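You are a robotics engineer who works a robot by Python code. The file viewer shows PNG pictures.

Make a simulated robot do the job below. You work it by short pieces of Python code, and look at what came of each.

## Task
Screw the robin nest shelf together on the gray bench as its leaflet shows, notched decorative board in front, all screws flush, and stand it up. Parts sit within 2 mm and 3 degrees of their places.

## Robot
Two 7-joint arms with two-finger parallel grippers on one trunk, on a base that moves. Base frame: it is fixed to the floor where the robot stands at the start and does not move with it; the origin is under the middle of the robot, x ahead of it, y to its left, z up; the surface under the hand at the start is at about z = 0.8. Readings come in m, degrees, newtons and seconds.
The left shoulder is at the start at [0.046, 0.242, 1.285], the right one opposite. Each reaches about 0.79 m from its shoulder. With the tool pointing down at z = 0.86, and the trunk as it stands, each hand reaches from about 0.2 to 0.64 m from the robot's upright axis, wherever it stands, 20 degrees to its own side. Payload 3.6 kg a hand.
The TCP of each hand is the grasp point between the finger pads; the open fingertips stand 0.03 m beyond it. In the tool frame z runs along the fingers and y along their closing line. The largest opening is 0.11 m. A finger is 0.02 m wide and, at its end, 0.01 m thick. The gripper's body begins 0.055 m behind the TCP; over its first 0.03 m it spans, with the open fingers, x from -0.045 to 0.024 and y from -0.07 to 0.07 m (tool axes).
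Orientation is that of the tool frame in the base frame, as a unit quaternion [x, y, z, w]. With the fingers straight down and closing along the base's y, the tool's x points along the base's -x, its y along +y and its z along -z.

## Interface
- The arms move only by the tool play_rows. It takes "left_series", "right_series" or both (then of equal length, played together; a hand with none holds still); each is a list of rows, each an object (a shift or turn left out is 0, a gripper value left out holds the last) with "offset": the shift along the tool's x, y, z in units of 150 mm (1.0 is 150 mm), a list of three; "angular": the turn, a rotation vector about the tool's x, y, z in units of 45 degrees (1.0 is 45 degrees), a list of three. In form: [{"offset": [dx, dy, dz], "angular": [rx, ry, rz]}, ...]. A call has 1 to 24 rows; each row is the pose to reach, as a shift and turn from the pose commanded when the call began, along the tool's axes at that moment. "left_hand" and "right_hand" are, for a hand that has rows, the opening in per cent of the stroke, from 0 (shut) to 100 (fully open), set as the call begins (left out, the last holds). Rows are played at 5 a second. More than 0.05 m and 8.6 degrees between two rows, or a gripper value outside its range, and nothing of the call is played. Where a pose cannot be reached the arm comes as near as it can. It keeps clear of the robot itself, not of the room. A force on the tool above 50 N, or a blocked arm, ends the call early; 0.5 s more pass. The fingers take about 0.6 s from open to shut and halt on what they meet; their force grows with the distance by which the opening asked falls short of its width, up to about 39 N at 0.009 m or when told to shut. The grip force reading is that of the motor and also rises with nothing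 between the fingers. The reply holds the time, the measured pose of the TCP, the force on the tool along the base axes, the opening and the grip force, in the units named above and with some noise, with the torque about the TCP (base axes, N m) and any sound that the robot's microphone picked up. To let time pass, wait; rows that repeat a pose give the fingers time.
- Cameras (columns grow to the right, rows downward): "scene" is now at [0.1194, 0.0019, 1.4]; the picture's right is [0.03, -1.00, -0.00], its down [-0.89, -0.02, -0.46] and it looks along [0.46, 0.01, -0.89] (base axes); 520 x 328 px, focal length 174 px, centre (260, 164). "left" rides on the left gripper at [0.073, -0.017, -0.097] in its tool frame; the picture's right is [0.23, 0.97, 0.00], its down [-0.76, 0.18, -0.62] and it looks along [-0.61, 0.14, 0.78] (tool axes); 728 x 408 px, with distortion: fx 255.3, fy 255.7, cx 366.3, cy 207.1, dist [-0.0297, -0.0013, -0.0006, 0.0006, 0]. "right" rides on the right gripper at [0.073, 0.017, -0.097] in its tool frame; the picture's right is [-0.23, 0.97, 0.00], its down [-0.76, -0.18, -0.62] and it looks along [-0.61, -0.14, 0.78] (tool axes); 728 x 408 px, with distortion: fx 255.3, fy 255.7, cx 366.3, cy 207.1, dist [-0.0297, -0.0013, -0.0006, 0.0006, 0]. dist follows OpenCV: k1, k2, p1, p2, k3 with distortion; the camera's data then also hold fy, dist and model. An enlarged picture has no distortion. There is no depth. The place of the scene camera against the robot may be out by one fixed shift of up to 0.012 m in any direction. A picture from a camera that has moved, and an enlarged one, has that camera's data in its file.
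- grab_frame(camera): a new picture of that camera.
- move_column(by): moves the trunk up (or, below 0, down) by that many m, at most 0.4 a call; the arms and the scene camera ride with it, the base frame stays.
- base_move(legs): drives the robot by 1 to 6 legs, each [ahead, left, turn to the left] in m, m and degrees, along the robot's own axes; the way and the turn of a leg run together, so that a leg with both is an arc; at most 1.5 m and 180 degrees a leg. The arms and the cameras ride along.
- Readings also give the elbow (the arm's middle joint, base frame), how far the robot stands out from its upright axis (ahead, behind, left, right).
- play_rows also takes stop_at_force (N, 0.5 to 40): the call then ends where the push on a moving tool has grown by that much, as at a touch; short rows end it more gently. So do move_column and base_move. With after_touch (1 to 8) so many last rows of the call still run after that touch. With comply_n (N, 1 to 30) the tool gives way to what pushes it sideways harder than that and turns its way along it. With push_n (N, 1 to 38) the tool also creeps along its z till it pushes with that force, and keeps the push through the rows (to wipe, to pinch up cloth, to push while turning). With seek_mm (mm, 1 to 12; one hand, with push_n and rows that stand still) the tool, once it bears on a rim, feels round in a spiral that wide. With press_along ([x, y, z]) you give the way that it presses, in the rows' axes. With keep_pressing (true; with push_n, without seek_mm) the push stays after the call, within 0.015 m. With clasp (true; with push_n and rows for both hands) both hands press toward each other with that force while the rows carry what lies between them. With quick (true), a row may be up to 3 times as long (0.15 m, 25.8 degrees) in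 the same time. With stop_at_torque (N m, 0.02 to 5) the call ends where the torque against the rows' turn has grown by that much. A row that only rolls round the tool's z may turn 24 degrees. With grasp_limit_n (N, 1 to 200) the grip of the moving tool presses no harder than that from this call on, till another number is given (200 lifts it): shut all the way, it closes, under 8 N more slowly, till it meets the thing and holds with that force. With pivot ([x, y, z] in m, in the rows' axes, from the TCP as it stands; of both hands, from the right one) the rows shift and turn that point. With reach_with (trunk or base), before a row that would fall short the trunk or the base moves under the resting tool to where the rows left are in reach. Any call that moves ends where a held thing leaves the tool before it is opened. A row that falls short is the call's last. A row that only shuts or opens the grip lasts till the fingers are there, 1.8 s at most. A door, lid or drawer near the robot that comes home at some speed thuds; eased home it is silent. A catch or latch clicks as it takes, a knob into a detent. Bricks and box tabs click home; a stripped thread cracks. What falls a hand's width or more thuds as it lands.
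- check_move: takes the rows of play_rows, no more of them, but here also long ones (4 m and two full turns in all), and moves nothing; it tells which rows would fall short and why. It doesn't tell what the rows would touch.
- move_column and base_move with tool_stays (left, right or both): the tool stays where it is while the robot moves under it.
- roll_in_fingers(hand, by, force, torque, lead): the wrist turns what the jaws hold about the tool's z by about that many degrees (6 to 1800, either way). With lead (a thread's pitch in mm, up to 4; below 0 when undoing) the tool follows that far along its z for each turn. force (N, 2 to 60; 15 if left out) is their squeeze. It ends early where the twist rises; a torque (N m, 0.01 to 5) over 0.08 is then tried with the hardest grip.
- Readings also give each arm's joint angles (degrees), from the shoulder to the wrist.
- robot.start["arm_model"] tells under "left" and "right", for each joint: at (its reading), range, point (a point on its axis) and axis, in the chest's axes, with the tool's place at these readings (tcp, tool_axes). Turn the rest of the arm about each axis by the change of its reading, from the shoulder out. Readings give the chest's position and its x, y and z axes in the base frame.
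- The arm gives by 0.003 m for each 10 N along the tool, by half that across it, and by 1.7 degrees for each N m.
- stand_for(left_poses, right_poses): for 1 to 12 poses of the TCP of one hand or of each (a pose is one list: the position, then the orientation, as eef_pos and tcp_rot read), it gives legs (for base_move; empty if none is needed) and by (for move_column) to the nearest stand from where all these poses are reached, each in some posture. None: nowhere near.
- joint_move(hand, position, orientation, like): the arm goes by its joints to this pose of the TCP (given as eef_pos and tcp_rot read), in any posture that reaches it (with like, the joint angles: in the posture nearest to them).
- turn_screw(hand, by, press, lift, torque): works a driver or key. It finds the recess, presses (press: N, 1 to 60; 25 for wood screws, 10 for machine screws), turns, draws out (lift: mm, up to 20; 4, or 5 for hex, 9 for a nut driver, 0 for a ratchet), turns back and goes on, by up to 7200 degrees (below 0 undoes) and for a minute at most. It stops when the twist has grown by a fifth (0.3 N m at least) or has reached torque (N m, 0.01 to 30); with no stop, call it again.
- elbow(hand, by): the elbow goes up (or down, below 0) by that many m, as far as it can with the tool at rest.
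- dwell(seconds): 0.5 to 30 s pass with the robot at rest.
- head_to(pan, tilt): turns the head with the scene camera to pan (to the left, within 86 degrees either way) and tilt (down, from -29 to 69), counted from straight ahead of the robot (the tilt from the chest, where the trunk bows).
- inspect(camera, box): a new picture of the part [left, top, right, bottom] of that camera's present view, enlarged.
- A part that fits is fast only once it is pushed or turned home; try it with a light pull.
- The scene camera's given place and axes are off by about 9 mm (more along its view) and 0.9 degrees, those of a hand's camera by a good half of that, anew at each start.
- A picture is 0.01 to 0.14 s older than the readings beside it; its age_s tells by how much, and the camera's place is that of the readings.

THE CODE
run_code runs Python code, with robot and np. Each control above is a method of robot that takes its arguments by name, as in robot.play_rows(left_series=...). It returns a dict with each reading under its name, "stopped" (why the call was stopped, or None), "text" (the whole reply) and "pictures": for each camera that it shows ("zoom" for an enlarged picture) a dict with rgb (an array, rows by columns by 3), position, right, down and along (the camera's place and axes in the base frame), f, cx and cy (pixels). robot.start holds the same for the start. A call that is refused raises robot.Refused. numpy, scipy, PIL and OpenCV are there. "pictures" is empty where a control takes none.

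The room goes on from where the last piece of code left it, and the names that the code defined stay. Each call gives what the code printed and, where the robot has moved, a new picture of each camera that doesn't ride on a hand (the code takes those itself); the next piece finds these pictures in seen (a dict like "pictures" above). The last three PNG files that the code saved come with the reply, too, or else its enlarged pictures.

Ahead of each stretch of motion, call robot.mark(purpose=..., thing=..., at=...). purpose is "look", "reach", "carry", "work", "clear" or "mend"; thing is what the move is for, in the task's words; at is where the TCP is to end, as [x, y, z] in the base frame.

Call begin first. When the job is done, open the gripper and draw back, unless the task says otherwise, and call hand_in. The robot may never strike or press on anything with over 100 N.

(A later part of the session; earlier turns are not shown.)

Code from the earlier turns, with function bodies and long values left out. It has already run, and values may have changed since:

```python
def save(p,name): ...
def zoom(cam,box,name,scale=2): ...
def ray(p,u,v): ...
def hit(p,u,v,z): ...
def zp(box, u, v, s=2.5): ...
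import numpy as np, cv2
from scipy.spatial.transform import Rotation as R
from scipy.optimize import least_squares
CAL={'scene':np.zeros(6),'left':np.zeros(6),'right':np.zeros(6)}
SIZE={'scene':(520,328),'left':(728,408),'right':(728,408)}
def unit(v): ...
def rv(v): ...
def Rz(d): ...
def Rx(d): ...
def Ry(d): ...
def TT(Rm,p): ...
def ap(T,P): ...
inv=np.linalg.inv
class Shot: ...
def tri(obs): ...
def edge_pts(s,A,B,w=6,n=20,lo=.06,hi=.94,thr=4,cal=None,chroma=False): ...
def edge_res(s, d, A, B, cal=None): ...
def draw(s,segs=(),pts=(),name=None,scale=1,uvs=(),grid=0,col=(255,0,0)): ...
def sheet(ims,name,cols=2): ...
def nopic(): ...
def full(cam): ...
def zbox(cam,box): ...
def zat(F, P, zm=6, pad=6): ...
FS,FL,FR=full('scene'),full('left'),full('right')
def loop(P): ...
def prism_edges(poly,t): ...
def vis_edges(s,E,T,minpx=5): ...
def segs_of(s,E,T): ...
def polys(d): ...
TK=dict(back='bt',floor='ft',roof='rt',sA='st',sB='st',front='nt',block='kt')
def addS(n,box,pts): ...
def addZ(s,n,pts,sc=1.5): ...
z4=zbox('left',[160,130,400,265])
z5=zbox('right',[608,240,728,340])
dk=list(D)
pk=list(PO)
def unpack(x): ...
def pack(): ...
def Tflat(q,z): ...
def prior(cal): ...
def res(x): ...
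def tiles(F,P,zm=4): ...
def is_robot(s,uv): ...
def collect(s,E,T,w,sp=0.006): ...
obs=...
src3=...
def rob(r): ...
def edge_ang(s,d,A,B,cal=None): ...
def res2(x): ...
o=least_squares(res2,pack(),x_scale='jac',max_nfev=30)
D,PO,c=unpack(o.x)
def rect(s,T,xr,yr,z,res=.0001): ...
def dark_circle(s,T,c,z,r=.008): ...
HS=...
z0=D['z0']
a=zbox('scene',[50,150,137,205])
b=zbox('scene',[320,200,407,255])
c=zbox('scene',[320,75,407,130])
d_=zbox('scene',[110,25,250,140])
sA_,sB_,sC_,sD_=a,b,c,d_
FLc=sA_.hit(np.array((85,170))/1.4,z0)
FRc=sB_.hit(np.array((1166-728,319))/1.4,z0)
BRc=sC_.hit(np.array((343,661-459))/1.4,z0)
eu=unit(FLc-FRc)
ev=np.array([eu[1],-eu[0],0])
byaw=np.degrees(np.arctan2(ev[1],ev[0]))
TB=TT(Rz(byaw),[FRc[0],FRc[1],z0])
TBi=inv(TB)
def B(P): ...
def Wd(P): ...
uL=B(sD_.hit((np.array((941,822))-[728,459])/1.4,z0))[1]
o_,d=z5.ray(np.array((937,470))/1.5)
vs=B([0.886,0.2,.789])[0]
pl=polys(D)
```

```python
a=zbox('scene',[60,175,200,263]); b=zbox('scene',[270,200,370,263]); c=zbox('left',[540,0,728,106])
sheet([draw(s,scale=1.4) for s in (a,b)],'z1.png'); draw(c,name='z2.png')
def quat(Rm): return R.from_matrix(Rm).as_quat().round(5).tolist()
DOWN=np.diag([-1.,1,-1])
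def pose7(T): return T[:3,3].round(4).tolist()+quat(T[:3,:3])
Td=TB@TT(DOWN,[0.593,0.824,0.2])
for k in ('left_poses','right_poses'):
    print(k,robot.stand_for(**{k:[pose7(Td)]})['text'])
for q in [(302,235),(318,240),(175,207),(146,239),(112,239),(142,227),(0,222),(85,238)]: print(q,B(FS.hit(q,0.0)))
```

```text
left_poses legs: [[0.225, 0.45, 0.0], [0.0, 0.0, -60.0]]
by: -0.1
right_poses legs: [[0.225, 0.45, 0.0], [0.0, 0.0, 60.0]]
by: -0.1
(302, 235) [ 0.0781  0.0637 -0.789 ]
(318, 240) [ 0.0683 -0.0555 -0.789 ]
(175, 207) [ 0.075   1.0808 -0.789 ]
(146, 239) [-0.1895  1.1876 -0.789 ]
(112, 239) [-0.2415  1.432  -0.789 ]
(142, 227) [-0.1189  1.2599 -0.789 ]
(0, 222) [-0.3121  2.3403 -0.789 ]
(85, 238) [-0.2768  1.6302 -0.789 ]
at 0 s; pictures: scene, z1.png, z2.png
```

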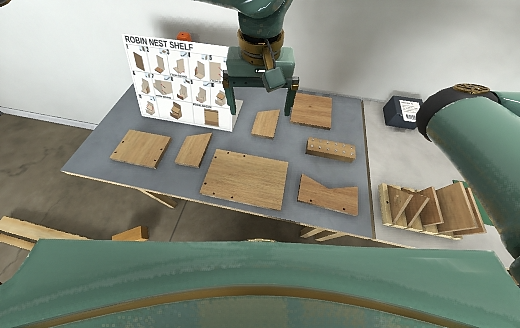

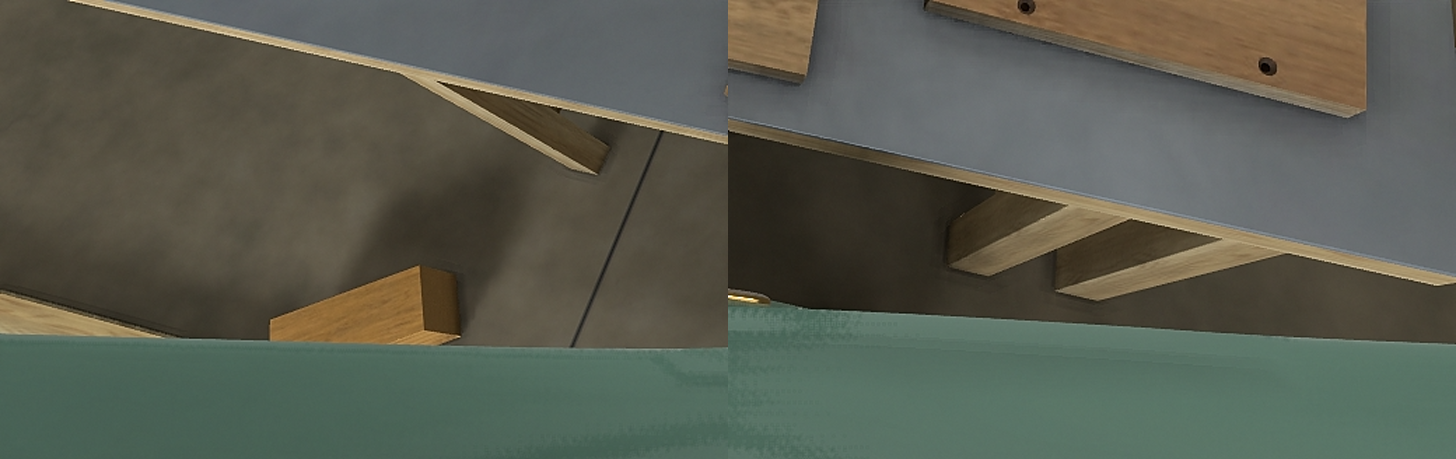

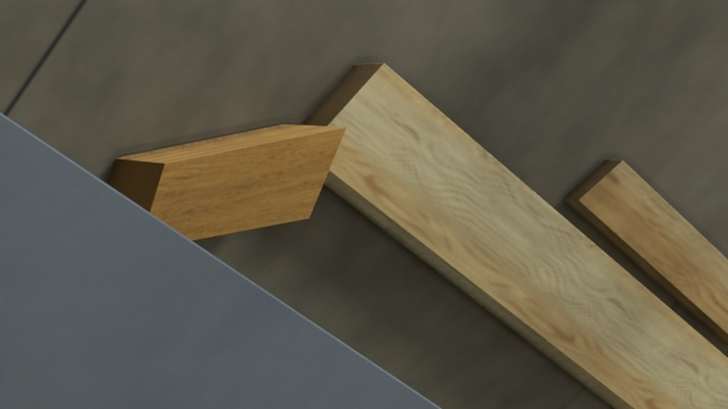

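```python
src4=r'''
AM=robot.start['arm_model']
ARM={}
for h in ('left','right'):
    m=AM[h]; A=np.array(m['tool_axes'],float); ARM[h]=dict(at=np.array(m['at']),rng=np.array(m['range']),pt=np.array(m['point']),ax=np.array([unit(a) for a in m['axis']]))
    U,_,V=np.linalg.svd(A.T); ARM[h]['T0']=TT(U@V,m['tcp'])
def rod(a,th):
    K=np.array([[0,-a[2],a[1]],[a[2],0,-a[0]],[-a[1],a[0],0]]); return np.eye(3)+np.sin(th)*K+(1-np.cos(th))*K@K
def fk(h,q,jac=False):
    m=ARM[h]; Rm=np.eye(3); p=np.zeros(3); P=[]; A=[]; th=np.radians(np.asarray(q)-m['at'])
    for i in range(7):
        P.append(Rm@m['pt'][i]+p); A.append(Rm@m['ax'][i]); r=rod(m['ax'][i],th[i])
        p=p+Rm@(m['pt'][i]-r@m['pt'][i]); Rm=Rm@r
    T=TT(Rm,p)@m['T0']; P=np.array(P); A=np.array(A)
    if jac: return T,P,np.r_[np.cross(A,T[:3,3]-P).T,A.T]
    return T,P
def ik(h,T,q0,it=60,mid=0.0,margin=3):
    m=ARM[h]; q=np.array(q0,float); lo,hi=m['rng'][:,0]+margin,m['rng'][:,1]-margin; Wt=np.array([1,1,1,.25,.25,.25])
    for k in range(it):
        Tc,P,J=fk(h,q,True); e=np.r_[T[:3,3]-Tc[:3,3],R.from_matrix(T[:3,:3]@Tc[:3,:3].T).as_rotvec()]*Wt; J=J*Wt[:,None]
        if np.linalg.norm(e)<1e-4 and k>(8 if mid else 0): break
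        free=np.ones(7)
        for _ in range(2):
            Jf=J*free; Ji=Jf.T@inv(Jf@Jf.T+1e-4*np.eye(6)); dq=np.degrees(Ji@e)
            if mid:
                x=(q-(lo+hi)/2)/((hi-lo)/2); dq+=(np.diag(free)-Ji@Jf)@(-mid*x**5)*(k<it-10)
            bad=((q<=lo+1e-6)&(dq<0))|((q>=hi-1e-6)&(dq>0))
            if not bad.any(): break
            free[bad]=0
        n=np.abs(dq).max()
        if n>15: dq*=15/n
        q=np.clip(q+dq,lo,hi)
    Tc,P=fk(h,q); return q,np.linalg.norm(T[:3,3]-Tc[:3,3]),np.degrees(np.linalg.norm(R.from_matrix(T[:3,:3]@Tc[:3,:3].T).as_rotvec()))
def chestT(rd):
    U,_,V=np.linalg.svd(np.array(rd['chest axes'],float).T); return TT(U@V,rd['chest position'])
def tcpT(rd,h): return TT(R.from_quat(rd[h+'_tcp_rot']).as_matrix(),rd[h+'_eef_pos'])
def margin(h,q): m=ARM[h]; return np.minimum(q-m['rng'][:,0],m['rng'][:,1]-q).min()
def allik(h,Tc,n=24,seed=0):
    rs=np.random.RandomState(seed); m=ARM[h]; out=[]
    for i in range(n):
        q,e,a=ik(h,Tc,rs.uniform(m['rng'][:,0]*.8,m['rng'][:,1]*.8),it=80,mid=4)
        if e<.001 and a<.5 and not any(np.abs(q-o).max()<25 for o in out): out.append(q)
    return out
def row(T0,T):
    d=inv(T0)@T; return {'offset':(d[:3,3]/.15).tolist(),'angular':(R.from_matrix(d[:3,:3]).as_rotvec()/np.radians(45)).tolist()}
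'''
open('kin.py','w').write(src4); exec(src4)
RD=dict(robot.start); C0=chestT(RD)
for h in ('left','right'):
    T,P=fk(h,RD[h+'_joint angles']); print(h,(C0@T).round(3)[:3],ap(C0,P).round(3)); print(np.linalg.norm(P[3]-P[1]),np.linalg.norm(P[5]-P[3]),np.linalg.norm(T[:3,3]-P[5]))
T0=tcpT(RD,'right')
for p in ([0.55,-0.25,0.83],[0.6,-0.25,0.83],[0.66,-0.2,0.83]):
    T=TT(DOWN,p); print(p,ik('right',inv(C0)@T,RD['right_joint angles'])); print(robot.check_move(right_series=[row(T0,T)])['text'])
nopic()
```

```text
left [[-1.    -0.001 -0.001  0.411]
 [-0.001  1.     0.001  0.009]
 [ 0.001  0.001 -1.     1.129]] [[0.046 0.174 1.285]
 [0.046 0.242 1.285]
 [0.134 0.264 1.309]
 [0.347 0.288 1.36 ]
 [0.386 0.2   1.351]
 [0.411 0.008 1.319]
 [0.411 0.008 1.264]]
0.31339977829370125 0.2894124047099572 0.19000184209992863
right [[-1.     0.002  0.001  0.204]
 [ 0.002  1.    -0.002 -0.561]
 [-0.001 -0.002 -1.     1.067]] [[ 0.046 -0.173  1.285]
 [ 0.046 -0.241  1.285]
 [ 0.133 -0.254  1.253]
 [ 0.333 -0.312  1.182]
 [ 0.307 -0.404  1.201]
 [ 0.203 -0.56   1.257]
 [ 0.203 -0.561  1.202]]
0.31338151191543206 0.28949020670896836 0.19000952607701602
[0.55, -0.25, 0.83] (array([ 46.3557, -11.773 ,  31.0352,  49.1995, 119.8515, 101.7572, 133.9352]), np.float64(2.846347136710251e-06), np.float64(0.0002891745024242759))
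every row is in reach
[0.6, -0.25, 0.83] (array([ 66.0034,  -1.0472,  34.6168,   6.5383, 125.3173,  78.5006, 154.6002]), np.float64(0.010391836362288234), np.float64(1.2022841650355778))
right hand would fall short: row 1 (row 1: the arm is stretched; short by 0.012 m and 0.0 degrees; the last pose is in reach with the trunk moved by -0.1 m; with reach_with the robot looks for a place from which the rows are in reach)
[0.66, -0.2, 0.83] (array([ 62.8698,  -9.2173,  32.7909,  20.    , 127.6374,  84.2646, 152.94  ]), np.float64(0.058926218591199384), np.float64(6.815001841030642))
right hand would fall short: row 1 (row 1: the arm is stretched; short by 0.08 m and 0.0 degrees; the last pose is in reach with the trunk moved by -0.2 m; with reach_with the robot looks for a place from which the rows are in reach)
at 0 s; pictures: scene, n.png
```

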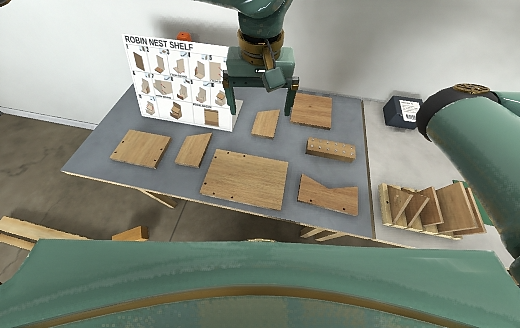

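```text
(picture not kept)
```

```python
for z in (0.83,0.99):
  for x in (0.64,0.68,0.72,0.76,0.8,0.85):
    T=TT(DOWN,[x,-0.24,z]); t=robot.check_move(right_series=[row(T0,T)])['text']; print(z,x,t[t.find('short by'):][:190])
```

```text
0.83 0.64 short by 0.057 m and 0.0 degrees; the last pose is in reach with the trunk moved by -0.2 m; with reach_with the robot looks for a place from which the rows are in reach)
0.83 0.68 short by 0.1 m and 0.0 degrees; the last pose is in reach with the trunk moved by -0.25 m; with reach_with the robot looks for a place from which the rows are in reach)
0.83 0.72 short by 0.143 m and 0.0 degrees; the last pose is in reach with the trunk moved by -0.35 m; with reach_with the robot looks for a place from which the rows are in reach)
0.83 0.76 short by 0.187 m and 0.0 degrees; the last pose is in reach with the trunk moved by -0.35 m; with reach_with the robot looks for a place from which the rows are in reach)
0.83 0.8 short by 0.228 m and 0.0 degrees; no clear posture reaches the last pose from here; it does with the base 0.1 m ahead and 0.0 to the left and the trunk moved by -0.3; with reach_with the rob
0.83 0.85 short by 0.281 m and 0.0 degrees; no clear posture reaches the last pose from here; it does with the base 0.2 m ahead and 0.0 to the left and the trunk moved by -0.3; with reach_with the rob
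0.99 0.64 h
0.99 0.68 short by 0.047 m and 0.0 degrees; the last pose is in reach with the trunk moved by -0.15 m; with reach_with the robot looks for a place from which the rows are in reach)
0.99 0.72 short by 0.094 m and 0.0 degrees; the last pose is in reach with the trunk moved by -0.3 m; with reach_with the robot looks for a place from which the rows are in reach)
0.99 0.76 short by 0.141 m and 0.0 degrees; no clear posture reaches the last pose from here; it does with the base 0.1 m ahead and 0.0 to the left and the trunk moved by -0.3; with reach_with the rob
0.99 0.8 short by 0.188 m and 0.0 degrees; no clear posture reaches the last pose from here; it does with the base 0.2 m ahead and 0.0 to the left and the trunk moved by -0.15; with reach_with the ro
0.99 0.85 short by 0.241 m and 0.0 degrees; no clear posture reaches the last pose from here; it does with the base 0.2 m ahead and 0.0 to the left and the trunk moved by -0.3; with reach_with the rob
at 0 s; pictures: scene
```

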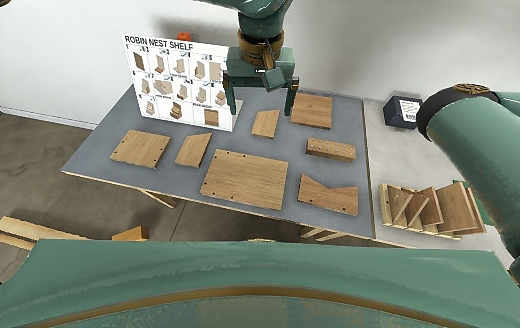

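```python
s=zbox('scene',[200,0,330,125]); TLh=tcpT(RD,'left')
def boxsegs(lo,hi,T=np.eye(4),col=(255,0,0)):
    c=[[x,y,z] for x in (lo[0],hi[0]) for y in (lo[1],hi[1]) for z in (lo[2],hi[2])]; c=ap(T,c)
    return [(c[i],c[j],col) for i in range(8) for j in range(i+1,8) if bin(i^j).count('1')==1]
sg=boxsegs([-.045,-.07,-.085],[.024,.07,-.055],TLh)+boxsegs([-.01,.055,-.055],[.01,.065,.03],TLh,(255,255,0))+boxsegs([-.01,-.065,-.055],[.01,-.055,.03],TLh,(255,255,0))
th=np.linspace(0,2*np.pi,25)
for zz in (-.135,-.19):
    c=ap(TLh,np.c_[.045*np.cos(th),.045*np.sin(th),np.full(25,zz)]); sg+=[(c[i],c[i+1],(0,255,0)) for i in range(24)]
draw(s,sg,pts=[ap(TLh,[.073,-.017,-.097]),TLh[:3,3]],name='z1.png',scale=2.6)
```

```text
at 0 s; pictures: z1.png
```

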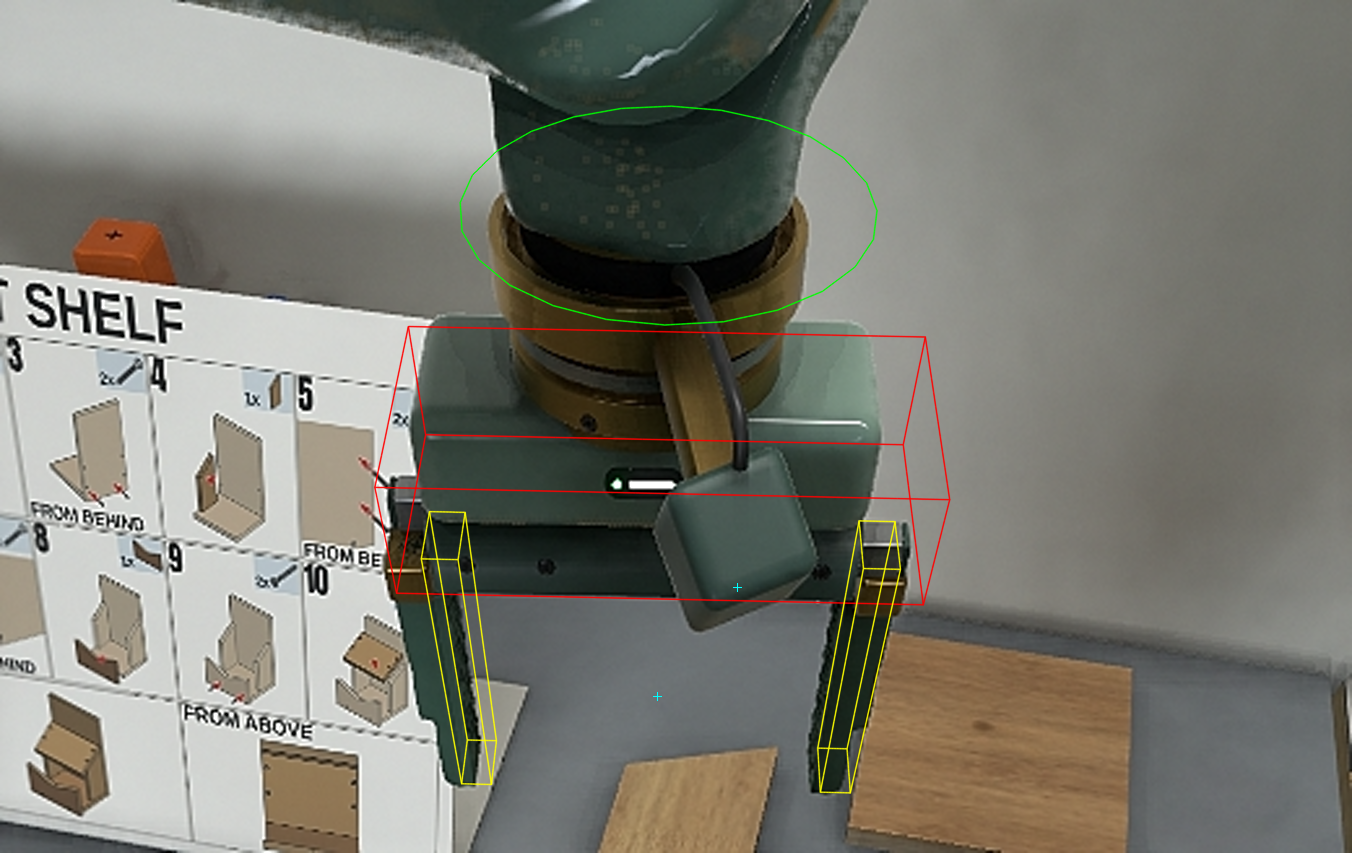

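```python
src5=r'''
from scipy.spatial.transform import Slerp
def ori(z,x):
    z=unit(z); x=np.array(x,float); x=unit(x-z*(x@z)); return np.c_[x,np.cross(z,x),z]
def hd(a,el=0): a,el=np.radians([a,el]); return np.array([np.cos(a)*np.cos(el),np.sin(a)*np.cos(el),np.sin(el)])
DN=np.array([0,0,-1.]); UP=-DN
def chest_at(v,u,head,by):
    pit=max(0,4.2-60*by); return TT(Rz(head),[v,u,-z0])@TT(Ry(pit),[.36*np.sin(np.radians(pit)),0,1.2866+by])   # bench frame
def lerpT(A,B_,t):
    d=R.from_matrix(A[:3,:3].T@B_[:3,:3]).as_rotvec(); return TT(A[:3,:3]@rv(d*t),A[:3,3]*(1-t)+B_[:3,3]*t)
def angT(A,B_): return np.degrees(np.linalg.norm(R.from_matrix(A[:3,:3].T@B_[:3,:3]).as_rotvec()))
def distT(A,B_): return np.linalg.norm(A[:3,3]-B_[:3,3])
def follow(h,C,q,Ts,name='',show=True):
    Ci=inv(C); T=C@fk(h,q)[0]; worst=[0,0,999]
    for Tn in Ts:
        n=int(max(distT(T,Tn)/.03,angT(T,Tn)/8))+1
        for i in range(1,n+1):
            q,e,a=ik(h,Ci@lerpT(T,Tn,i/n),q,it=25,mid=3); worst=[max(worst[0],e),max(worst[1],a),min(worst[2],margin(h,q))]
        T=Tn
    P=fk(h,q)[1]
    if show: print(f'{name:14s}',h[0],q.round(0),'err %.3f %.1f marg %.0f'%tuple(worst),'elb',ap(C,P[3]).round(2),'wr(chest)',P[5].round(2))
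    return q
'''
open('kin.py','a').write(src5); exec(src5)
qL=np.array(RD['left_joint angles']); qR=np.array(RD['right_joint angles'])
def clasp_poses(c,a,xl,xr,h=.033,g=.156):
    Rm=Rz(a); return TT(Rm@ori(DN,hd(xl)),np.r_[c,h]+Rm@[0,g,0]),TT(Rm@ori(DN,hd(xr)),np.r_[c,h]+Rm@[0,-g,0])
for st in [(-.38,.40,-15,-.15),(-.36,.42,-20,-.1)]:
  C=chest_at(*st); print(st)
  for xl in (90,270):
    p=[clasp_poses(c,a,xl,90)[0] for c,a in(((.1165,.45),0),((.08,.47),-35),((.07,.5),-70),((.065,.52),-95))]
    q=follow('left',C,qL,p[:1],f'clasp0 {xl}'); q=follow('left',C,q,p[1:],'clasp1')
    for xg in (90,-90):
        G=TT(ori(hd(-5),hd(-5+xg)),[-.043,.53,.009]); G0=G@TT(np.eye(3),[0,0,-.09])
        up=p[-1].copy(); up[2,3]+=.06; mid=lerpT(up,G0,.6); mid[2,3]=.12
        q2=follow('left',C,q,[up,mid,G0,G],f' grip {xg}')
  for xr in (90,270):
    p=[clasp_poses(c,a,90,xr)[1] for c,a in(((.1165,.45),0),((.08,.47),-35),((.07,.5),-70),((.065,.52),-95))]
    q=follow('right',C,qR,p[:1],f'clasp0 {xr}'); q=follow('right',C,q,p[1:],'clasp1')
```

```text
(-0.38, 0.4, -15, -0.15)
clasp0 90      l [ 78.  70. -85. 119. 102. -94.   3.] err 0.000 0.0 marg 23 elb [-0.03  0.85  0.29] wr(chest) [ 0.36  0.33 -0.04]
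clasp1         l [  79.   44.  -77.   90.  106. -104.  -93.] err 0.000 0.0 marg 28 elb [0.05 0.74 0.25] wr(chest) [ 0.49  0.26 -0.01]
 grip 90       l [  -6.   44.  -67.  123.  -62. -102.   47.] err 0.085 11.0 marg 3 elb [-0.23  0.82  0.11] wr(chest) [ 0.1   0.18 -0.32]
 grip -90      l [ 109.  -20. -144.  141.  141. -161.    5.] err 0.101 54.0 marg 3 elb [0.03 0.41 0.35] wr(chest) [ 0.13  0.08 -0.16]
clasp0 270     l [ 127.   61. -144.  115.  107.  -63.  169.] err 0.008 3.4 marg 3 elb [0.01 0.82 0.39] wr(chest) [ 0.37  0.34 -0.04]
clasp1         l [ 88.  45. -89.  90. 108. -96.  85.] err 0.000 0.0 marg 8 elb [0.06 0.74 0.28] wr(chest) [ 0.49  0.26 -0.01]
 grip 90       l [ 108.  -20. -144.  139.  132. -160.  169.] err 0.115 35.0 marg 3 elb [0.03 0.41 0.35] wr(chest) [ 0.13  0.07 -0.16]
 grip -90      l [-45. -15.  -3. 123. -10.  31.  74.] err 0.085 24.6 marg 3 elb [-0.47  0.59  0.16] wr(chest) [ 0.1   0.18 -0.32]
clasp0 90      r [ 38. -20. -16.  95.  82. 161. 169.] err 0.165 31.4 marg 3 elb [-0.17  0.21  0.09] wr(chest) [ 0.42 -0.05 -0.02]
clasp1         r [-25. -20. -23. 140.  76. 161. 169.] err 0.339 107.5 marg 3 elb [-0.47  0.29  0.1 ] wr(chest) [ 0.19 -0.12 -0.16]
clasp0 270     r [ 48. -18. -29.  79. 112. 160.  40.] err 0.124 33.3 marg 3 elb [-0.14  0.2   0.12] wr(chest) [ 0.44  0.03 -0.02]
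clasp1         r [ 25. -20. -70. 101. 115. 161. 169.] err 0.094 9.3 marg 3 elb [-0.24  0.25  0.07] wr(chest) [ 0.19  0.14 -0.1 ]
(-0.36, 0.42, -20, -0.1)
clasp0 90      l [ 68.  71. -87. 118.  91. -84.   5.] err 0.000 0.0 marg 22 elb [0.   0.85 0.33] wr(chest) [ 0.35  0.34 -0.12]
clasp1         l [ 69.  47. -76.  90.  99. -97. -93.] err 0.000 0.0 marg 28 elb [0.06 0.74 0.28] wr(chest) [ 0.48  0.28 -0.09]
 grip 90       l [ -12.   36.  -63.  110.  -64. -104.   54.] err 0.058 7.2 marg 3 elb [-0.23  0.8   0.14] wr(chest) [ 0.08  0.16 -0.38]
 grip -90      l [  95.  -20. -144.  133.  154. -161.   16.] err 0.111 41.5 marg 3 elb [0.03 0.41 0.34] wr(chest) [ 0.11  0.05 -0.2 ]
clasp0 270     l [ 115.   63. -144.  113.  100.  -56.  169.] err 0.014 5.6 marg 3 elb [0.04 0.82 0.41] wr(chest) [ 0.36  0.36 -0.11]
clasp1         l [ 78.  47. -89.  90. 101. -89.  85.] err 0.000 0.0 marg 8 elb [0.07 0.74 0.31] wr(chest) [ 0.48  0.28 -0.09]
 grip 90       l [  96.  -20. -144.  129.  136. -161.  169.] err 0.120 37.3 marg 3 elb [0.03 0.41 0.35] wr(chest) [ 0.13  0.04 -0.21]
 grip -90      l [-44. -12.  -5. 110.   3.  43.  56.] err 0.058 38.8 marg 3 elb [-0.44  0.63  0.19] wr(chest) [ 0.08  0.16 -0.38]
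clasp0 90      r [ 35. -20.  -6.  83.  70. 161. 169.] err 0.195 32.9 marg 3 elb [-0.19  0.22  0.14] wr(chest) [ 0.47 -0.08 -0.11]
clasp1         r [-26. -13. -21. 140.  77. 161. 169.] err 0.362 104.7 marg 3 elb [-0.48  0.29  0.14] wr(chest) [ 0.18 -0.14 -0.17]
clasp0 270     r [ 43. -20. -31.  69. 131. 137.  55.] err 0.095 22.2 marg 3 elb [-0.16  0.21  0.17] wr(chest) [ 0.45  0.04 -0.1 ]
clasp1         r [ 22. -20. -73.  96. 115. 161. 169.] err 0.045 2.3 marg 3 elb [-0.26  0.27  0.12] wr(chest) [ 0.17  0.15 -0.14]
at 0 s; pictures: none, as the robot has not moved
```

```python
src6=r'''
def _rot(a,th,v):
    c,s=np.cos(th)[...,None],np.sin(th)[...,None]; v=np.broadcast_to(v,th.shape+(3,))
    return v*c+np.cross(a,v)*s+a*((v@a)[...,None])*(1-c)
def _pk1(a,p,q):
    p=p-a*(p@a)[...,None]; q=q-a*(q@a)[...,None]; return np.arctan2(np.cross(p,q)@a,(p*q).sum(-1))
def _dec(a1,a2,a3,M):
    # M (n,3,3) = rot(a1)rot(a2)rot(a3); two branches
    q=M@a3; d=a1@a2; al=(d*(a2@a3)-q@a1)/(d*d-1); be=(d*(q@a1)-a2@a3)/(d*d-1); cr=np.cross(a1,a2)
    g2=(1-al**2-be**2-2*al*be*d)/(cr@cr); out=[]
    for sg in (1,-1):
        c=al[:,None]*a1+be[:,None]*a2+sg*np.sqrt(np.maximum(g2,0))[:,None]*cr
        t2=_pk1(a2,np.broadcast_to(a3,c.shape),c); t1=_pk1(a1,c,q); e=unit(np.cross(a3,a2))
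        v=_rot(a2,-t2,_rot(a1,-t1,M@e)); t3=_pk1(a3,np.broadcast_to(e,v.shape),v)
        th=np.stack([t1,t2,t3],1); th[g2<-1e-6]=np.nan; out.append(th)
    return out
PSI=np.radians(np.arange(-180,180,3.))
def sols(h,Tc,marg=2):
    m=ARM[h]; S=m['pt'][1]; E=m['pt'][3]; W0=m['pt'][5]; ax=m['ax']
    W=ap(Tc@inv(m['T0']),W0); L=np.linalg.norm(W-S)
    if 'tab' not in m:
        q4=np.arange(10,144.1,.1); Wq=E+_rot(ax[3],np.radians(q4-m['at'][3]),W0-E); dd=np.linalg.norm(Wq-S,axis=1); i=dd.argmax(); m['tab']=(dd[i:][::-1],q4[i:][::-1])
    if not(m['tab'][0][0]<L<m['tab'][0][-1]): return np.zeros((0,7)),np.zeros((0,3))
    q4=np.interp(L,*m['tab']); R4=rod(ax[3],np.radians(q4-m['at'][3])); w=unit(E+R4@(W0-E)-S); n=unit(W-S)
    R0=R.align_vectors([n],[w])[0].as_matrix(); Ms=R.from_rotvec(PSI[:,None]*n).as_matrix()@R0
    El=S+Ms@(E-S); Mw=R4.T@Ms.transpose(0,2,1)@(Tc[:3,:3]@m['T0'][:3,:3].T); Q=[]; EE=[]
    for a in _dec(ax[0],ax[1],ax[2],Ms):
        for b in _dec(ax[4],ax[5],ax[6],Mw):
            q=np.degrees(np.c_[a,np.zeros(len(a)),b])+m['at']; q[:,3]=q4; mid=m['rng'].mean(1); q=(q-mid+180)%360-180+mid
            ok=np.all((q>m['rng'][:,0]+marg)&(q<m['rng'][:,1]-marg),1); Q.append(q[ok]); EE.append(El[ok])
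    return np.concatenate(Q),np.concatenate(EE)
def pcost(h,Q,El,C):
    m=ARM[h]; mg=np.minimum(Q-m['rng'][:,0],m['rng'][:,1]-Q); mg[:,3]=m['rng'][3,1]-Q[:,3]+20
    c=(np.maximum(0,35-mg)**2).sum(1)/400; sy=1 if h=='left' else -1
    c+=np.maximum(0,.25-sy*El[:,1])**2*400+np.maximum(0,El[:,2]-.05)**2*100
    eb=ap(C,El); c+=(eb[:,0]>-.08)*np.maximum(0,.2-eb[:,2])**2*300
    return c
def dense(Ts,dp=.03,da=8):
    out=[Ts[0]]
    for A,B_ in zip(Ts[:-1],Ts[1:]):
        n=int(max(distT(A,B_)/dp,angT(A,B_)/da))+1; out+=[lerpT(A,B_,i/n) for i in range(1,n+1)]
    return out
def plan(h,C,Ts,q0=None,name='',show=True,step=28):
    Ci=inv(C); P=dense(Ts); prev=None; hist=[]
    for k,T in enumerate(P):
        Q,El=sols(h,Ci@T)
        if len(Q)==0:
            if show: print(name,h[0],'no solution at',k,'/',len(P),T[:3,3].round(3),'L=%.3f'%np.linalg.norm(ap(Ci@T,[0,0,-.19])-ARM[h]['pt'][1]))
            return None
        c=pcost(h,Q,El,C)
        if prev is None:
            if q0 is not None: c=c+(np.abs(Q-q0).max(1)/4)**2
            bp=None
        else:
            d=np.abs(Q[:,None]-prev[0][None]); M=prev[1][None]+(d**2).sum(2)/300+1e4*(d.max(2)>step); bp=M.argmin(1); c=c+M.min(1)
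        prev=(Q,c); hist.append((Q,bp,El))
    i=prev[1].argmin(); tot=prev[1][i]; path=[]; els=[]
    for Q,bp,El in hist[::-1]:
        path.append(Q[i]); els.append(El[i]); i=bp[i] if bp is not None else i
    path=np.array(path[::-1]); els=ap(C,np.array(els[::-1]))
    if show: print(f'{name:12s}',h[0],path[0].round(0).astype(int),'->',path[-1].round(0).astype(int),'cost %.0f'%tot,'marg %.0f'%min(margin(h,q) for q in path),'elb',els[0].round(2),els[-1].round(2),'wr(ch)',ap(Ci@P[-1],[0,0,-.19]).round(2))
    return path
'''
open('kin.py','a').write(src6); exec(src6)
Q,El=sols('left',inv(C0)@tcpT(RD,'left')); print(len(Q),Q[np.abs(Q-qL).max(1).argmin()])
CP=(((.1165,.45),0),((.08,.47),-35),((.07,.5),-70),((.065,.52),-95))
for st in [(-.38,.40,-15,-.15),(-.38,.48,0,-.1),(-.36,.52,-15,-.05),(-.36,.5,0,-.05)]:
  C=chest_at(*st); print(st)
  for xl in (90,270): plan('left',C,[clasp_poses(c,a,xl,90)[0] for c,a in CP],name=f'clasp {xl}')
  for xr in (90,270): plan('right',C,[clasp_poses(c,a,90,xr)[1] for c,a in CP],name=f'clasp {xr}')
  for xg in (90,-90):
        G=TT(ori(hd(-5),hd(-5+xg)),[-.043,.53,.009]); G0=G@TT(np.eye(3),[0,0,-.09]); plan('left',C,[G0,G],name=f'grip {xg}')
```

```text
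65 [ 109.1271   13.5751 -101.141    98.6112  132.8704  -96.6621  111.929 ]
(-0.38, 0.4, -15, -0.15)
clasp 90     l [ 76  70 -82 119 102 -95   3] -> [  83   44  -82   90  107 -101  -94] cost 3 marg 25 elb [-0.03  0.85  0.29] [0.05 0.74 0.26] wr(ch) [ 0.49  0.26 -0.01]
clasp 270    l [ 104   68 -115  119 -125   82  -46] -> [ 102   43 -111   90 -114   81 -146] cost 4 marg 25 elb [-0.01  0.84  0.33] [0.07 0.73 0.33] wr(ch) [ 0.49  0.26 -0.01]
clasp 90 r no solution at 13 / 15 [-0.087  0.512  0.033] L=0.468
clasp 270 r no solution at 13 / 15 [-0.087  0.512  0.033] L=0.468
grip 90      l [  -9   43  -81  119  -63 -120   57] -> [   6   47  -81  123  -52 -115   53] cost 0 marg 21 elb [-0.26  0.82  0.11] [-0.19  0.81  0.11] wr(ch) [ 0.1   0.18 -0.32]
grip -90     l [  -9   43  -81  119  -63 -120 -123] -> [   6   47  -81  123  -52 -115 -127] cost 0 marg 21 elb [-0.26  0.82  0.11] [-0.19  0.81  0.11] wr(ch) [ 0.1   0.18 -0.32]
(-0.38, 0.48, 0, -0.1)
clasp 90     l [ 82  29 -97  91 100 -90   2] -> [  82   -3  -91   38  106  -91 -115] cost 8 marg 20 elb [-0.02  0.85  0.3 ] [-0.    0.67  0.3 ] wr(ch) [ 0.56  0.03 -0.08]
clasp 270    l [  85   28 -100   91 -130   87  -49] -> [  86   -4 -102   38 -115   85 -166] cost 12 marg 6 elb [-0.02  0.84  0.31] [0.   0.67 0.31] wr(ch) [ 0.56  0.03 -0.08]
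clasp 90     r [  95   35 -114   94 -118   74  -49] -> [  84   -1 -110  108 -139   92   92] cost 11 marg 22 elb [-0.03  0.08  0.36] [-0.    0.27  0.3 ] wr(ch) [ 0.25  0.05 -0.13]
clasp 270    r [  59   34  -63   94   94 -114   -1] -> [  66    3  -95  108   94 -116  149] cost 8 marg 22 elb [-0.08  0.08  0.22] [-0.04  0.25  0.22] wr(ch) [ 0.25  0.05 -0.13]
grip 90      l [ -3  25 -79 103 -74 -92  41] -> [  3  21 -69 101 -73 -78  34] cost 0 marg 41 elb [-0.36  0.83  0.1 ] [-0.32  0.81  0.09] wr(ch) [ 0.15  0.07 -0.37]
grip -90     l [  22   23 -109  103  -39 -126 -123] -> [  36   21 -110  101  -27 -123 -120] cost 0 marg 37 elb [-0.25  0.82  0.1 ] [-0.17  0.81  0.12] wr(ch) [ 0.15  0.07 -0.37]
(-0.36, 0.52, -15, -0.05)
clasp 90     l [ 55  41 -74  98  87 -98  10] -> [  65   15  -71   56   88  -96 -102] cost 4 marg 38 elb [-0.    0.86  0.28] [0.03 0.72 0.29] wr(ch) [ 0.54  0.14 -0.16]
clasp 270    l [  81   40 -110   98 -129   74  -31] -> [  81   15 -108   56 -112   75 -147] cost 4 marg 25 elb [0.05 0.85 0.36] [0.06 0.71 0.35] wr(ch) [ 0.54  0.14 -0.16]
clasp 90     r [  83   15 -110   69 -116   74  -67] -> [  70   -5 -110   98 -148   94   73] cost 16 marg 16 elb [-0.09  0.14  0.36] [-0.09  0.25  0.29] wr(ch) [ 0.24  0.08 -0.2 ]
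clasp 270    r [  61   15  -72   69   86 -101  -24] -> [  48   -1  -90   98   82 -119  127] cost 9 marg 22 elb [-0.13  0.15  0.27] [-0.15  0.25  0.21] wr(ch) [ 0.24  0.08 -0.2 ]
grip 90      l [   4   16  -92   85  -43 -129   67] -> [  17   19  -94   87  -33 -124   66] cost 0 marg 35 elb [-0.24  0.8   0.14] [-0.17  0.79  0.14] wr(ch) [ 0.13  0.06 -0.43]
grip -90     l [   4   16  -92   85  -43 -129 -113] -> [  17   19  -94   87  -33 -124 -114] cost 0 marg 35 elb [-0.24  0.8   0.14] [-0.17  0.79  0.14] wr(ch) [ 0.13  0.06 -0.43]
(-0.36, 0.5, 0, -0.05)
clasp 90 l no solution at 13 / 15 [0.219 0.518 0.033] L=0.604
clasp 270 l no solution at 13 / 15 [0.219 0.518 0.033] L=0.604
clasp 90     r [  84   36 -113   89 -121   70  -51] -> [  77    2 -116  106 -143   85   94] cost 14 marg 21 elb [-0.04  0.1   0.37] [-0.01  0.28  0.33] wr(ch) [ 0.25  0.03 -0.19]
clasp 270    r [  46   32  -55   89   84 -110  -11] -> [  39    7  -79  106   80 -130  137] cost 7 marg 27 elb [-0.11  0.11  0.24] [-0.13  0.25  0.18] wr(ch) [ 0.25  0.03 -0.19]
grip 90      l [-10  16 -71  87 -85 -86  49] -> [ -3  12 -63  85 -85 -73  44] cost 0 marg 35 elb [-0.38  0.8   0.15] [-0.34  0.78  0.14] wr(ch) [ 0.14  0.05 -0.42]
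grip -90     l [ -10   16  -71   87  -85  -86 -130] -> [  -3   12  -63   85  -85  -73 -136] cost 0 marg 35 elb [-0.38  0.8   0.15] [-0.34  0.78  0.14] wr(ch) [ 0.14  0.05 -0.42]
at 0 s; pictures: none, as the robot has not moved
```

```python
def sh(T,d): T=T.copy(); T[:3,3]+=d; return T
def tl(T,d): return T@TT(np.eye(3),d)
def about(T,p,Rm): return TT(np.eye(3),p)@TT(Rm,[0,0,0])@TT(np.eye(3),-np.array(p))@T
S1=(-.37,.48,-5,-.1); C=chest_at(*S1)
for xg in (90,-90):
    cl=[clasp_poses(c,a,90,90)[0] for c,a in CP]; G=TT(ori(hd(-5),hd(-5+xg)),[-.043,.53,.009]); G0=tl(G,[0,0,-.09]); up=sh(cl[-1],[0,0,.06]); mid=lerpT(up,G0,.6); mid[2,3]=.12
    H=TT(ori(hd(-5),hd(-5+xg)),[0.0,.75,.22])
    p=plan('left',C,cl+[up,mid,G0,G,sh(G,[0,0,.08]),H],name=f'L grip {xg}')
    for S5 in [(-.27,.47,0,0),(-.3,.5,0,-.05)]:
      C5=chest_at(*S5)
      P3=TT(ori(hd(-90),hd(-90+xg)),[.145,.555,.187]); U=[about(P3,[0,.318,0],Rx(a)) for a in (20,40)]
      Up=TT(Rz(-45)@Rx(90)@P3[:3,:3],[.09,.39,.254]); 
      SG=TT(ori(hd(225,-68.5),hd(45)),[.07,.50,.14]); SG2=sh(SG,[.12,-.12,0])
      BG=TT(ori(hd(0,-68.5),hd(180)),[.3,.53,.125])
      plan('left',C5,[H,P3]+U+[sh(lerpT(U[-1],Up,.5),[0,0,.05]),Up],name=' step3..up')
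print('sides')
for S5 in [(-.27,.47,0,0),(-.3,.5,0,-.05),(-.33,.5,-15,-.05)]:
    C5=chest_at(*S5); print(S5)
    for yb in (180,90,0):
        BG=TT(ori(hd(yb+180,-68.5),hd(yb)),[.3,.53,.125]); plan('left',C5,[BG,sh(lerpT(BG,SG,.5),[0,.1,.1]),SG,SG2],name=f' B{yb}->SG')
    for hole in ([.02,.44,.051],[.14,.32,.1175]):
      for xr in (UP,):
        Dv=TT(ori(hd(45),xr),np.array(hole)-hd(45)*.19)
        for xs in (180,270,90,0):
            Pk=TT(ori(DN,hd(xs)),[.3,.1,.25]); plan('right',C5,[Pk,sh(Pk,[-.05,0,.06]),tl(Dv,[0,0,-.06]),Dv],name=f' scr {xs}')
```

```text
L grip 90 l no solution at 27 / 51 [0.009 0.525 0.12 ] L=0.246
 step3..up   l [-51  -2  14 135 -57  21 -35] -> [  88   -1  -93   94 -130  106   16] cost 18 marg 9 elb [-0.46  0.71  0.29] [0.09 0.68 0.46] wr(ch) [ 0.34 -0.08 -0.03]
 step3..up l no solution at 0 / 30 [0.   0.75 0.22] L=0.231
L grip -90 l no solution at 45 / 50 [-0.019  0.652  0.162] L=0.244
 step3..up   l [-50  -5  15 135 129 -24 -19] -> [  83   -1  -89   94  116 -113   86] cost 18 marg 9 elb [-0.46  0.69  0.29] [0.08 0.68 0.44] wr(ch) [ 0.34 -0.08 -0.03]
 step3..up l no solution at 0 / 30 [0.   0.75 0.22] L=0.231
sides
(-0.27, 0.47, 0, 0)
 B180->SG    l [ 65  12 -80  69  68 -85  85] -> [ 70  -7 -83  48 115 -93 -56] cost 11 marg 16 elb [0.05 0.75 0.35] [0.06 0.65 0.37] wr(ch) [ 0.49 -0.04 -0.14]
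 B90->SG     l [ 72  12 -86  49 113 -75 -38] -> [ 73  -7 -91  48 121 -88 -58] cost 9 marg 16 elb [0.06 0.75 0.38] [0.06 0.65 0.39] wr(ch) [ 0.49 -0.04 -0.14]
 B0->SG l no solution at 0 / 20 [0.3   0.53  0.125] L=0.651
 scr 180     r [  71   40  -55   63  107 -122   58] -> [-43  -1  12  95 144 -81  68] cost 20 marg 13 elb [0.02 0.05 0.41] [-0.44  0.23  0.26] wr(ch) [ 0.03 -0.3  -0.45]
 scr 270 r no solution at 11 / 26 [0.079 0.169 0.201] L=0.241
 scr 90      r [  84   44  -81   63 -131  106 -105] -> [ -44    1   10   95  -79   79 -159] cost 32 marg 7 elb [0.02 0.03 0.46] [-0.44  0.22  0.27] wr(ch) [ 0.03 -0.3  -0.45]
 scr 0       r [  84   44  -81   63 -131  106  -15] -> [ -22   48  -57   95 -133  -62   -3] cost 38 marg 6 elb [0.02 0.03 0.46] [-0.31  0.01  0.29] wr(ch) [ 0.03 -0.3  -0.45]
 scr 180     r [  71   40  -55   63  107 -122   58] -> [-26   3  31 100 138 -91 102] cost 14 marg 16 elb [0.02 0.05 0.41] [-0.36  0.2   0.22] wr(ch) [ 0.14 -0.42 -0.37]
 scr 270     r [  72   40  -58   63  108 -120  -33] -> [ -15   68  -48  100 -128  -61   16] cost 33 marg 7 elb [0.02 0.05 0.42] [-0.25 -0.05  0.36] wr(ch) [ 0.14 -0.42 -0.37]
 scr 90      r [  84   44  -81   63 -131  106 -105] -> [ -28    7   27  100  -89   85 -131] cost 17 marg 25 elb [0.02 0.03 0.46] [-0.37  0.18  0.22] wr(ch) [ 0.14 -0.42 -0.37]
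 scr 0       r [  84   44  -81   63 -131  106  -15] -> [ -28    7   27  100  -89   85 -131] cost 28 marg 16 elb [0.02 0.03 0.46] [-0.37  0.18  0.22] wr(ch) [ 0.14 -0.42 -0.37]
(-0.3, 0.5, 0, -0.05)
 B180->SG    l [ 78   9 -86  67  78 -87  88] -> [ 80 -13 -86  41 124 -96 -55] cost 17 marg 10 elb [0.06 0.76 0.34] [0.05 0.64 0.36] wr(ch) [ 0.51 -0.07 -0.07]
 B90->SG     l [ 81   8 -88  48 118 -78 -33] -> [ 82 -13 -91  41 128 -93 -57] cost 15 marg 10 elb [0.07 0.76 0.36] [0.05 0.64 0.37] wr(ch) [ 0.51 -0.07 -0.07]
 B0->SG l no solution at 0 / 20 [0.3   0.53  0.125] L=0.657
 scr 180     r [  84   41  -63   55  114 -123   54] -> [-44  -2  17 107 142 -82  79] cost 25 marg 13 elb [0.01 0.07 0.4 ] [-0.46  0.26  0.23] wr(ch) [ 0.06 -0.33 -0.39]
 scr 270 r no solution at 10 / 26 [0.1   0.16  0.215] L=0.249
 scr 90      r [  95   43  -86   55 -128  111 -114] -> [ -45    1   16  107  -82   79 -148] cost 28 marg 13 elb [0.01 0.07 0.44] [-0.46  0.25  0.23] wr(ch) [ 0.06 -0.33 -0.39]
 scr 0       r [  95   43  -86   55 -128  111  -24] -> [ -45    3   14  107  -79   77 -149] cost 43 marg 3 elb [0.01 0.07 0.44] [-0.46  0.24  0.23] wr(ch) [ 0.06 -0.33 -0.39]
 scr 180     r [  84   41  -63   55  114 -123   54] -> [-20   3  38 107 138 -95 116] cost 25 marg 15 elb [0.01 0.07 0.4 ] [-0.36  0.22  0.16] wr(ch) [ 0.17 -0.45 -0.31]
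 scr 270     r [  86   41  -67   55  116 -121  -37] -> [ -21   78  -38  107 -123  -62   18] cost 34 marg 6 elb [0.01 0.07 0.41] [-0.25 -0.04  0.36] wr(ch) [ 0.17 -0.45 -0.31]
 scr 90      r [  93   43  -82   55 -132  113 -115] -> [ -23    7   34  107  -93   89 -121] cost 17 marg 24 elb [0.01 0.07 0.43] [-0.37  0.2   0.17] wr(ch) [ 0.17 -0.45 -0.31]
 scr 0       r [  93   43  -82   55 -132  113  -25] -> [ -24    9   33  107  -90   86 -121] cost 27 marg 17 elb [0.01 0.07 0.43] [-0.38  0.19  0.17] wr(ch) [ 0.17 -0.45 -0.31]
(-0.33, 0.5, -15, -0.05)
 B180->SG    l [  55   22  -48   81   65 -108   87] -> [  68    8  -60   62  109 -110  -40] cost 7 marg 27 elb [0.05 0.75 0.26] [0.07 0.66 0.31] wr(ch) [ 0.54  0.08 -0.06]
 B90->SG     l [ 78  33 -82  65 114 -77 -26] -> [ 81  12 -86  62 123 -91 -47] cost 4 marg 33 elb [0.09 0.79 0.36] [0.09 0.68 0.36] wr(ch) [ 0.54  0.08 -0.06]
 B0->SG l no solution at 0 / 20 [0.3   0.53  0.125] L=0.621
 scr 180 r no solution at 0 / 26 [0.3  0.1  0.25] L=0.648
 scr 270 r no solution at 0 / 26 [0.3  0.1  0.25] L=0.648
 scr 90 r no solution at 0 / 24 [0.3  0.1  0.25] L=0.648
 scr 0 r no solution at 0 / 24 [0.3  0.1  0.25] L=0.648
 scr 180 r no solution at 0 / 25 [0.3  0.1  0.25] L=0.648
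 scr 270 r no solution at 0 / 25 [0.3  0.1  0.25] L=0.648
 scr 90 r no solution at 0 / 19 [0.3  0.1  0.25] L=0.648
 scr 0 r no solution at 0 / 19 [0.3  0.1  0.25] L=0.648
at 0 s; pictures: none, as the robot has not moved
```

```python
import itertools
def Lframe(uc,a,v0=.02):
    # assembly frame: origin bottom rear centre, x to the front, y to the left seen from behind, z up
    return TT(Rz(a),[v0+.0945*np.sin(np.radians(a)),uc,0])
def best(h,C,T):
    Q,El=sols(h,inv(C)@T)
    return (Q,pcost(h,Q,El,C)) if len(Q) else None
resu=[]
for a,uc,v,u,he,by in itertools.product((42,),(.36,.42),(-.26,-.29,-.32),(.45,.5,.55,.6,.65),(-15,-5,5,15),(0,-.08)):
    C=chest_at(v,u,he,by); A=Lframe(uc,a); tot=0; ok=True
    for y in (.0854,-.0854):
        b=best('left',C,A@TT(ori(hd(180,-68.5),hd(0)),[.078,y,.138]))
        if b is None: ok=False;break
        tot+=b[1].min()*3
    if not ok: continue
    if np.linalg.norm(ap(inv(C),[.31,.2,.44])-ARM['right']['pt'][1])>.59: continue
    pk_=best('right',C,TT(ori(DN,hd(180)),[.31,.2,.25]))
    if pk_ is None: continue
    info=[]
    for y in (.0854,-.0854):
        b=best('right',C,A@TT(ori(hd(0),UP),[-.24,y,.051]))
        if b is None: ok=False;break
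        M=(np.abs(pk_[0][:,None,:6]-b[0][None,:,:6])**2).sum(2)/3000+pk_[1][:,None]*3+b[1][None]*3; i,j=np.unravel_index(M.argmin(),M.shape); tot+=M.min(); info.append((pk_[0][i].round(0),b[0][j].round(0)))
    if ok: resu.append((tot,(a,uc,v,u,he,by),info))
resu.sort(key=lambda r:r[0])
for r in resu[:8]: print(round(r[0],1),r[1]); [print('    ',*i) for i in r[2]]
```

```text
20.0 (42, 0.42, -0.29, 0.45, -5, 0)
     [  73.   10.  -41.   44.   87. -127.   60.] [-45.   0.   2.  96. 143. -73.  59.]
     [  72.    9.  -38.   44.   85. -128.   60.] [-24.   2.  21.  88. 138. -87.  87.]
21.2 (42, 0.42, -0.26, 0.45, -5, 0)
     [  69.   17.  -47.   60.   99. -132.   72.] [-48.   1.   2.  95. 146. -75.  56.]
     [  69.   17.  -47.   60.   99. -132.   72.] [-28.   2.  22.  89. 140. -89.  85.]
22.9 (42, 0.42, -0.26, 0.5, -5, 0)
     [  68.   21.  -42.   59.   97. -133.   66.] [-46.  -1.  12.  94. 147. -86.  67.]
     [  68.   21.  -42.   59.   97. -133.   66.] [ -22.    2.   32.   84.  142. -102.   94.]
23.3 (42, 0.42, -0.26, 0.6, -15, -0.08)
     [ 109.   19. -113.   43. -100.  101.  155.] [  28.   74. -113.  109.   22.   78.  133.]
     [  88.   16.  -50.   43.  105. -135.   54.] [ -10.   10.   38.   91.  147. -117.  121.]
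23.9 (42, 0.42, -0.26, 0.5, -15, -0.08)
     [  89.   12.  -60.   54.  114. -134.   70.] [-50.   3.   9. 115. 139. -82.  78.]
     [  89.   12.  -60.   54.  114. -134.   70.] [-23.   6.  23. 105. 138. -94. 106.]
24.0 (42, 0.36, -0.26, 0.5, -15, -0.08)
     [  89.   12.  -60.   54.  114. -134.   70.] [-45.   2.  21. 112. 145. -96.  91.]
     [  89.   12.  -60.   54.  114. -134.   70.] [ -15.    8.   33.   97.  144. -107.  115.]
24.0 (42, 0.42, -0.26, 0.55, -15, -0.08)
     [  88.   15.  -56.   50.  111. -134.   63.] [-46.   3.  19. 113. 144. -92.  88.]
     [  88.   15.  -56.   50.  111. -134.   63.] [ -17.    8.   30.   99.  143. -104.  112.]
24.2 (42, 0.36, -0.26, 0.45, -15, -0.08)
     [  90.    8.  -63.   55.  115. -133.   75.] [-50.   4.  11. 115. 140. -83.  79.]
     [  90.    8.  -63.   55.  115. -133.   75.] [-22.   8.  24. 104. 140. -95. 106.]
at 0 s; pictures: none, as the robot has not moved
```

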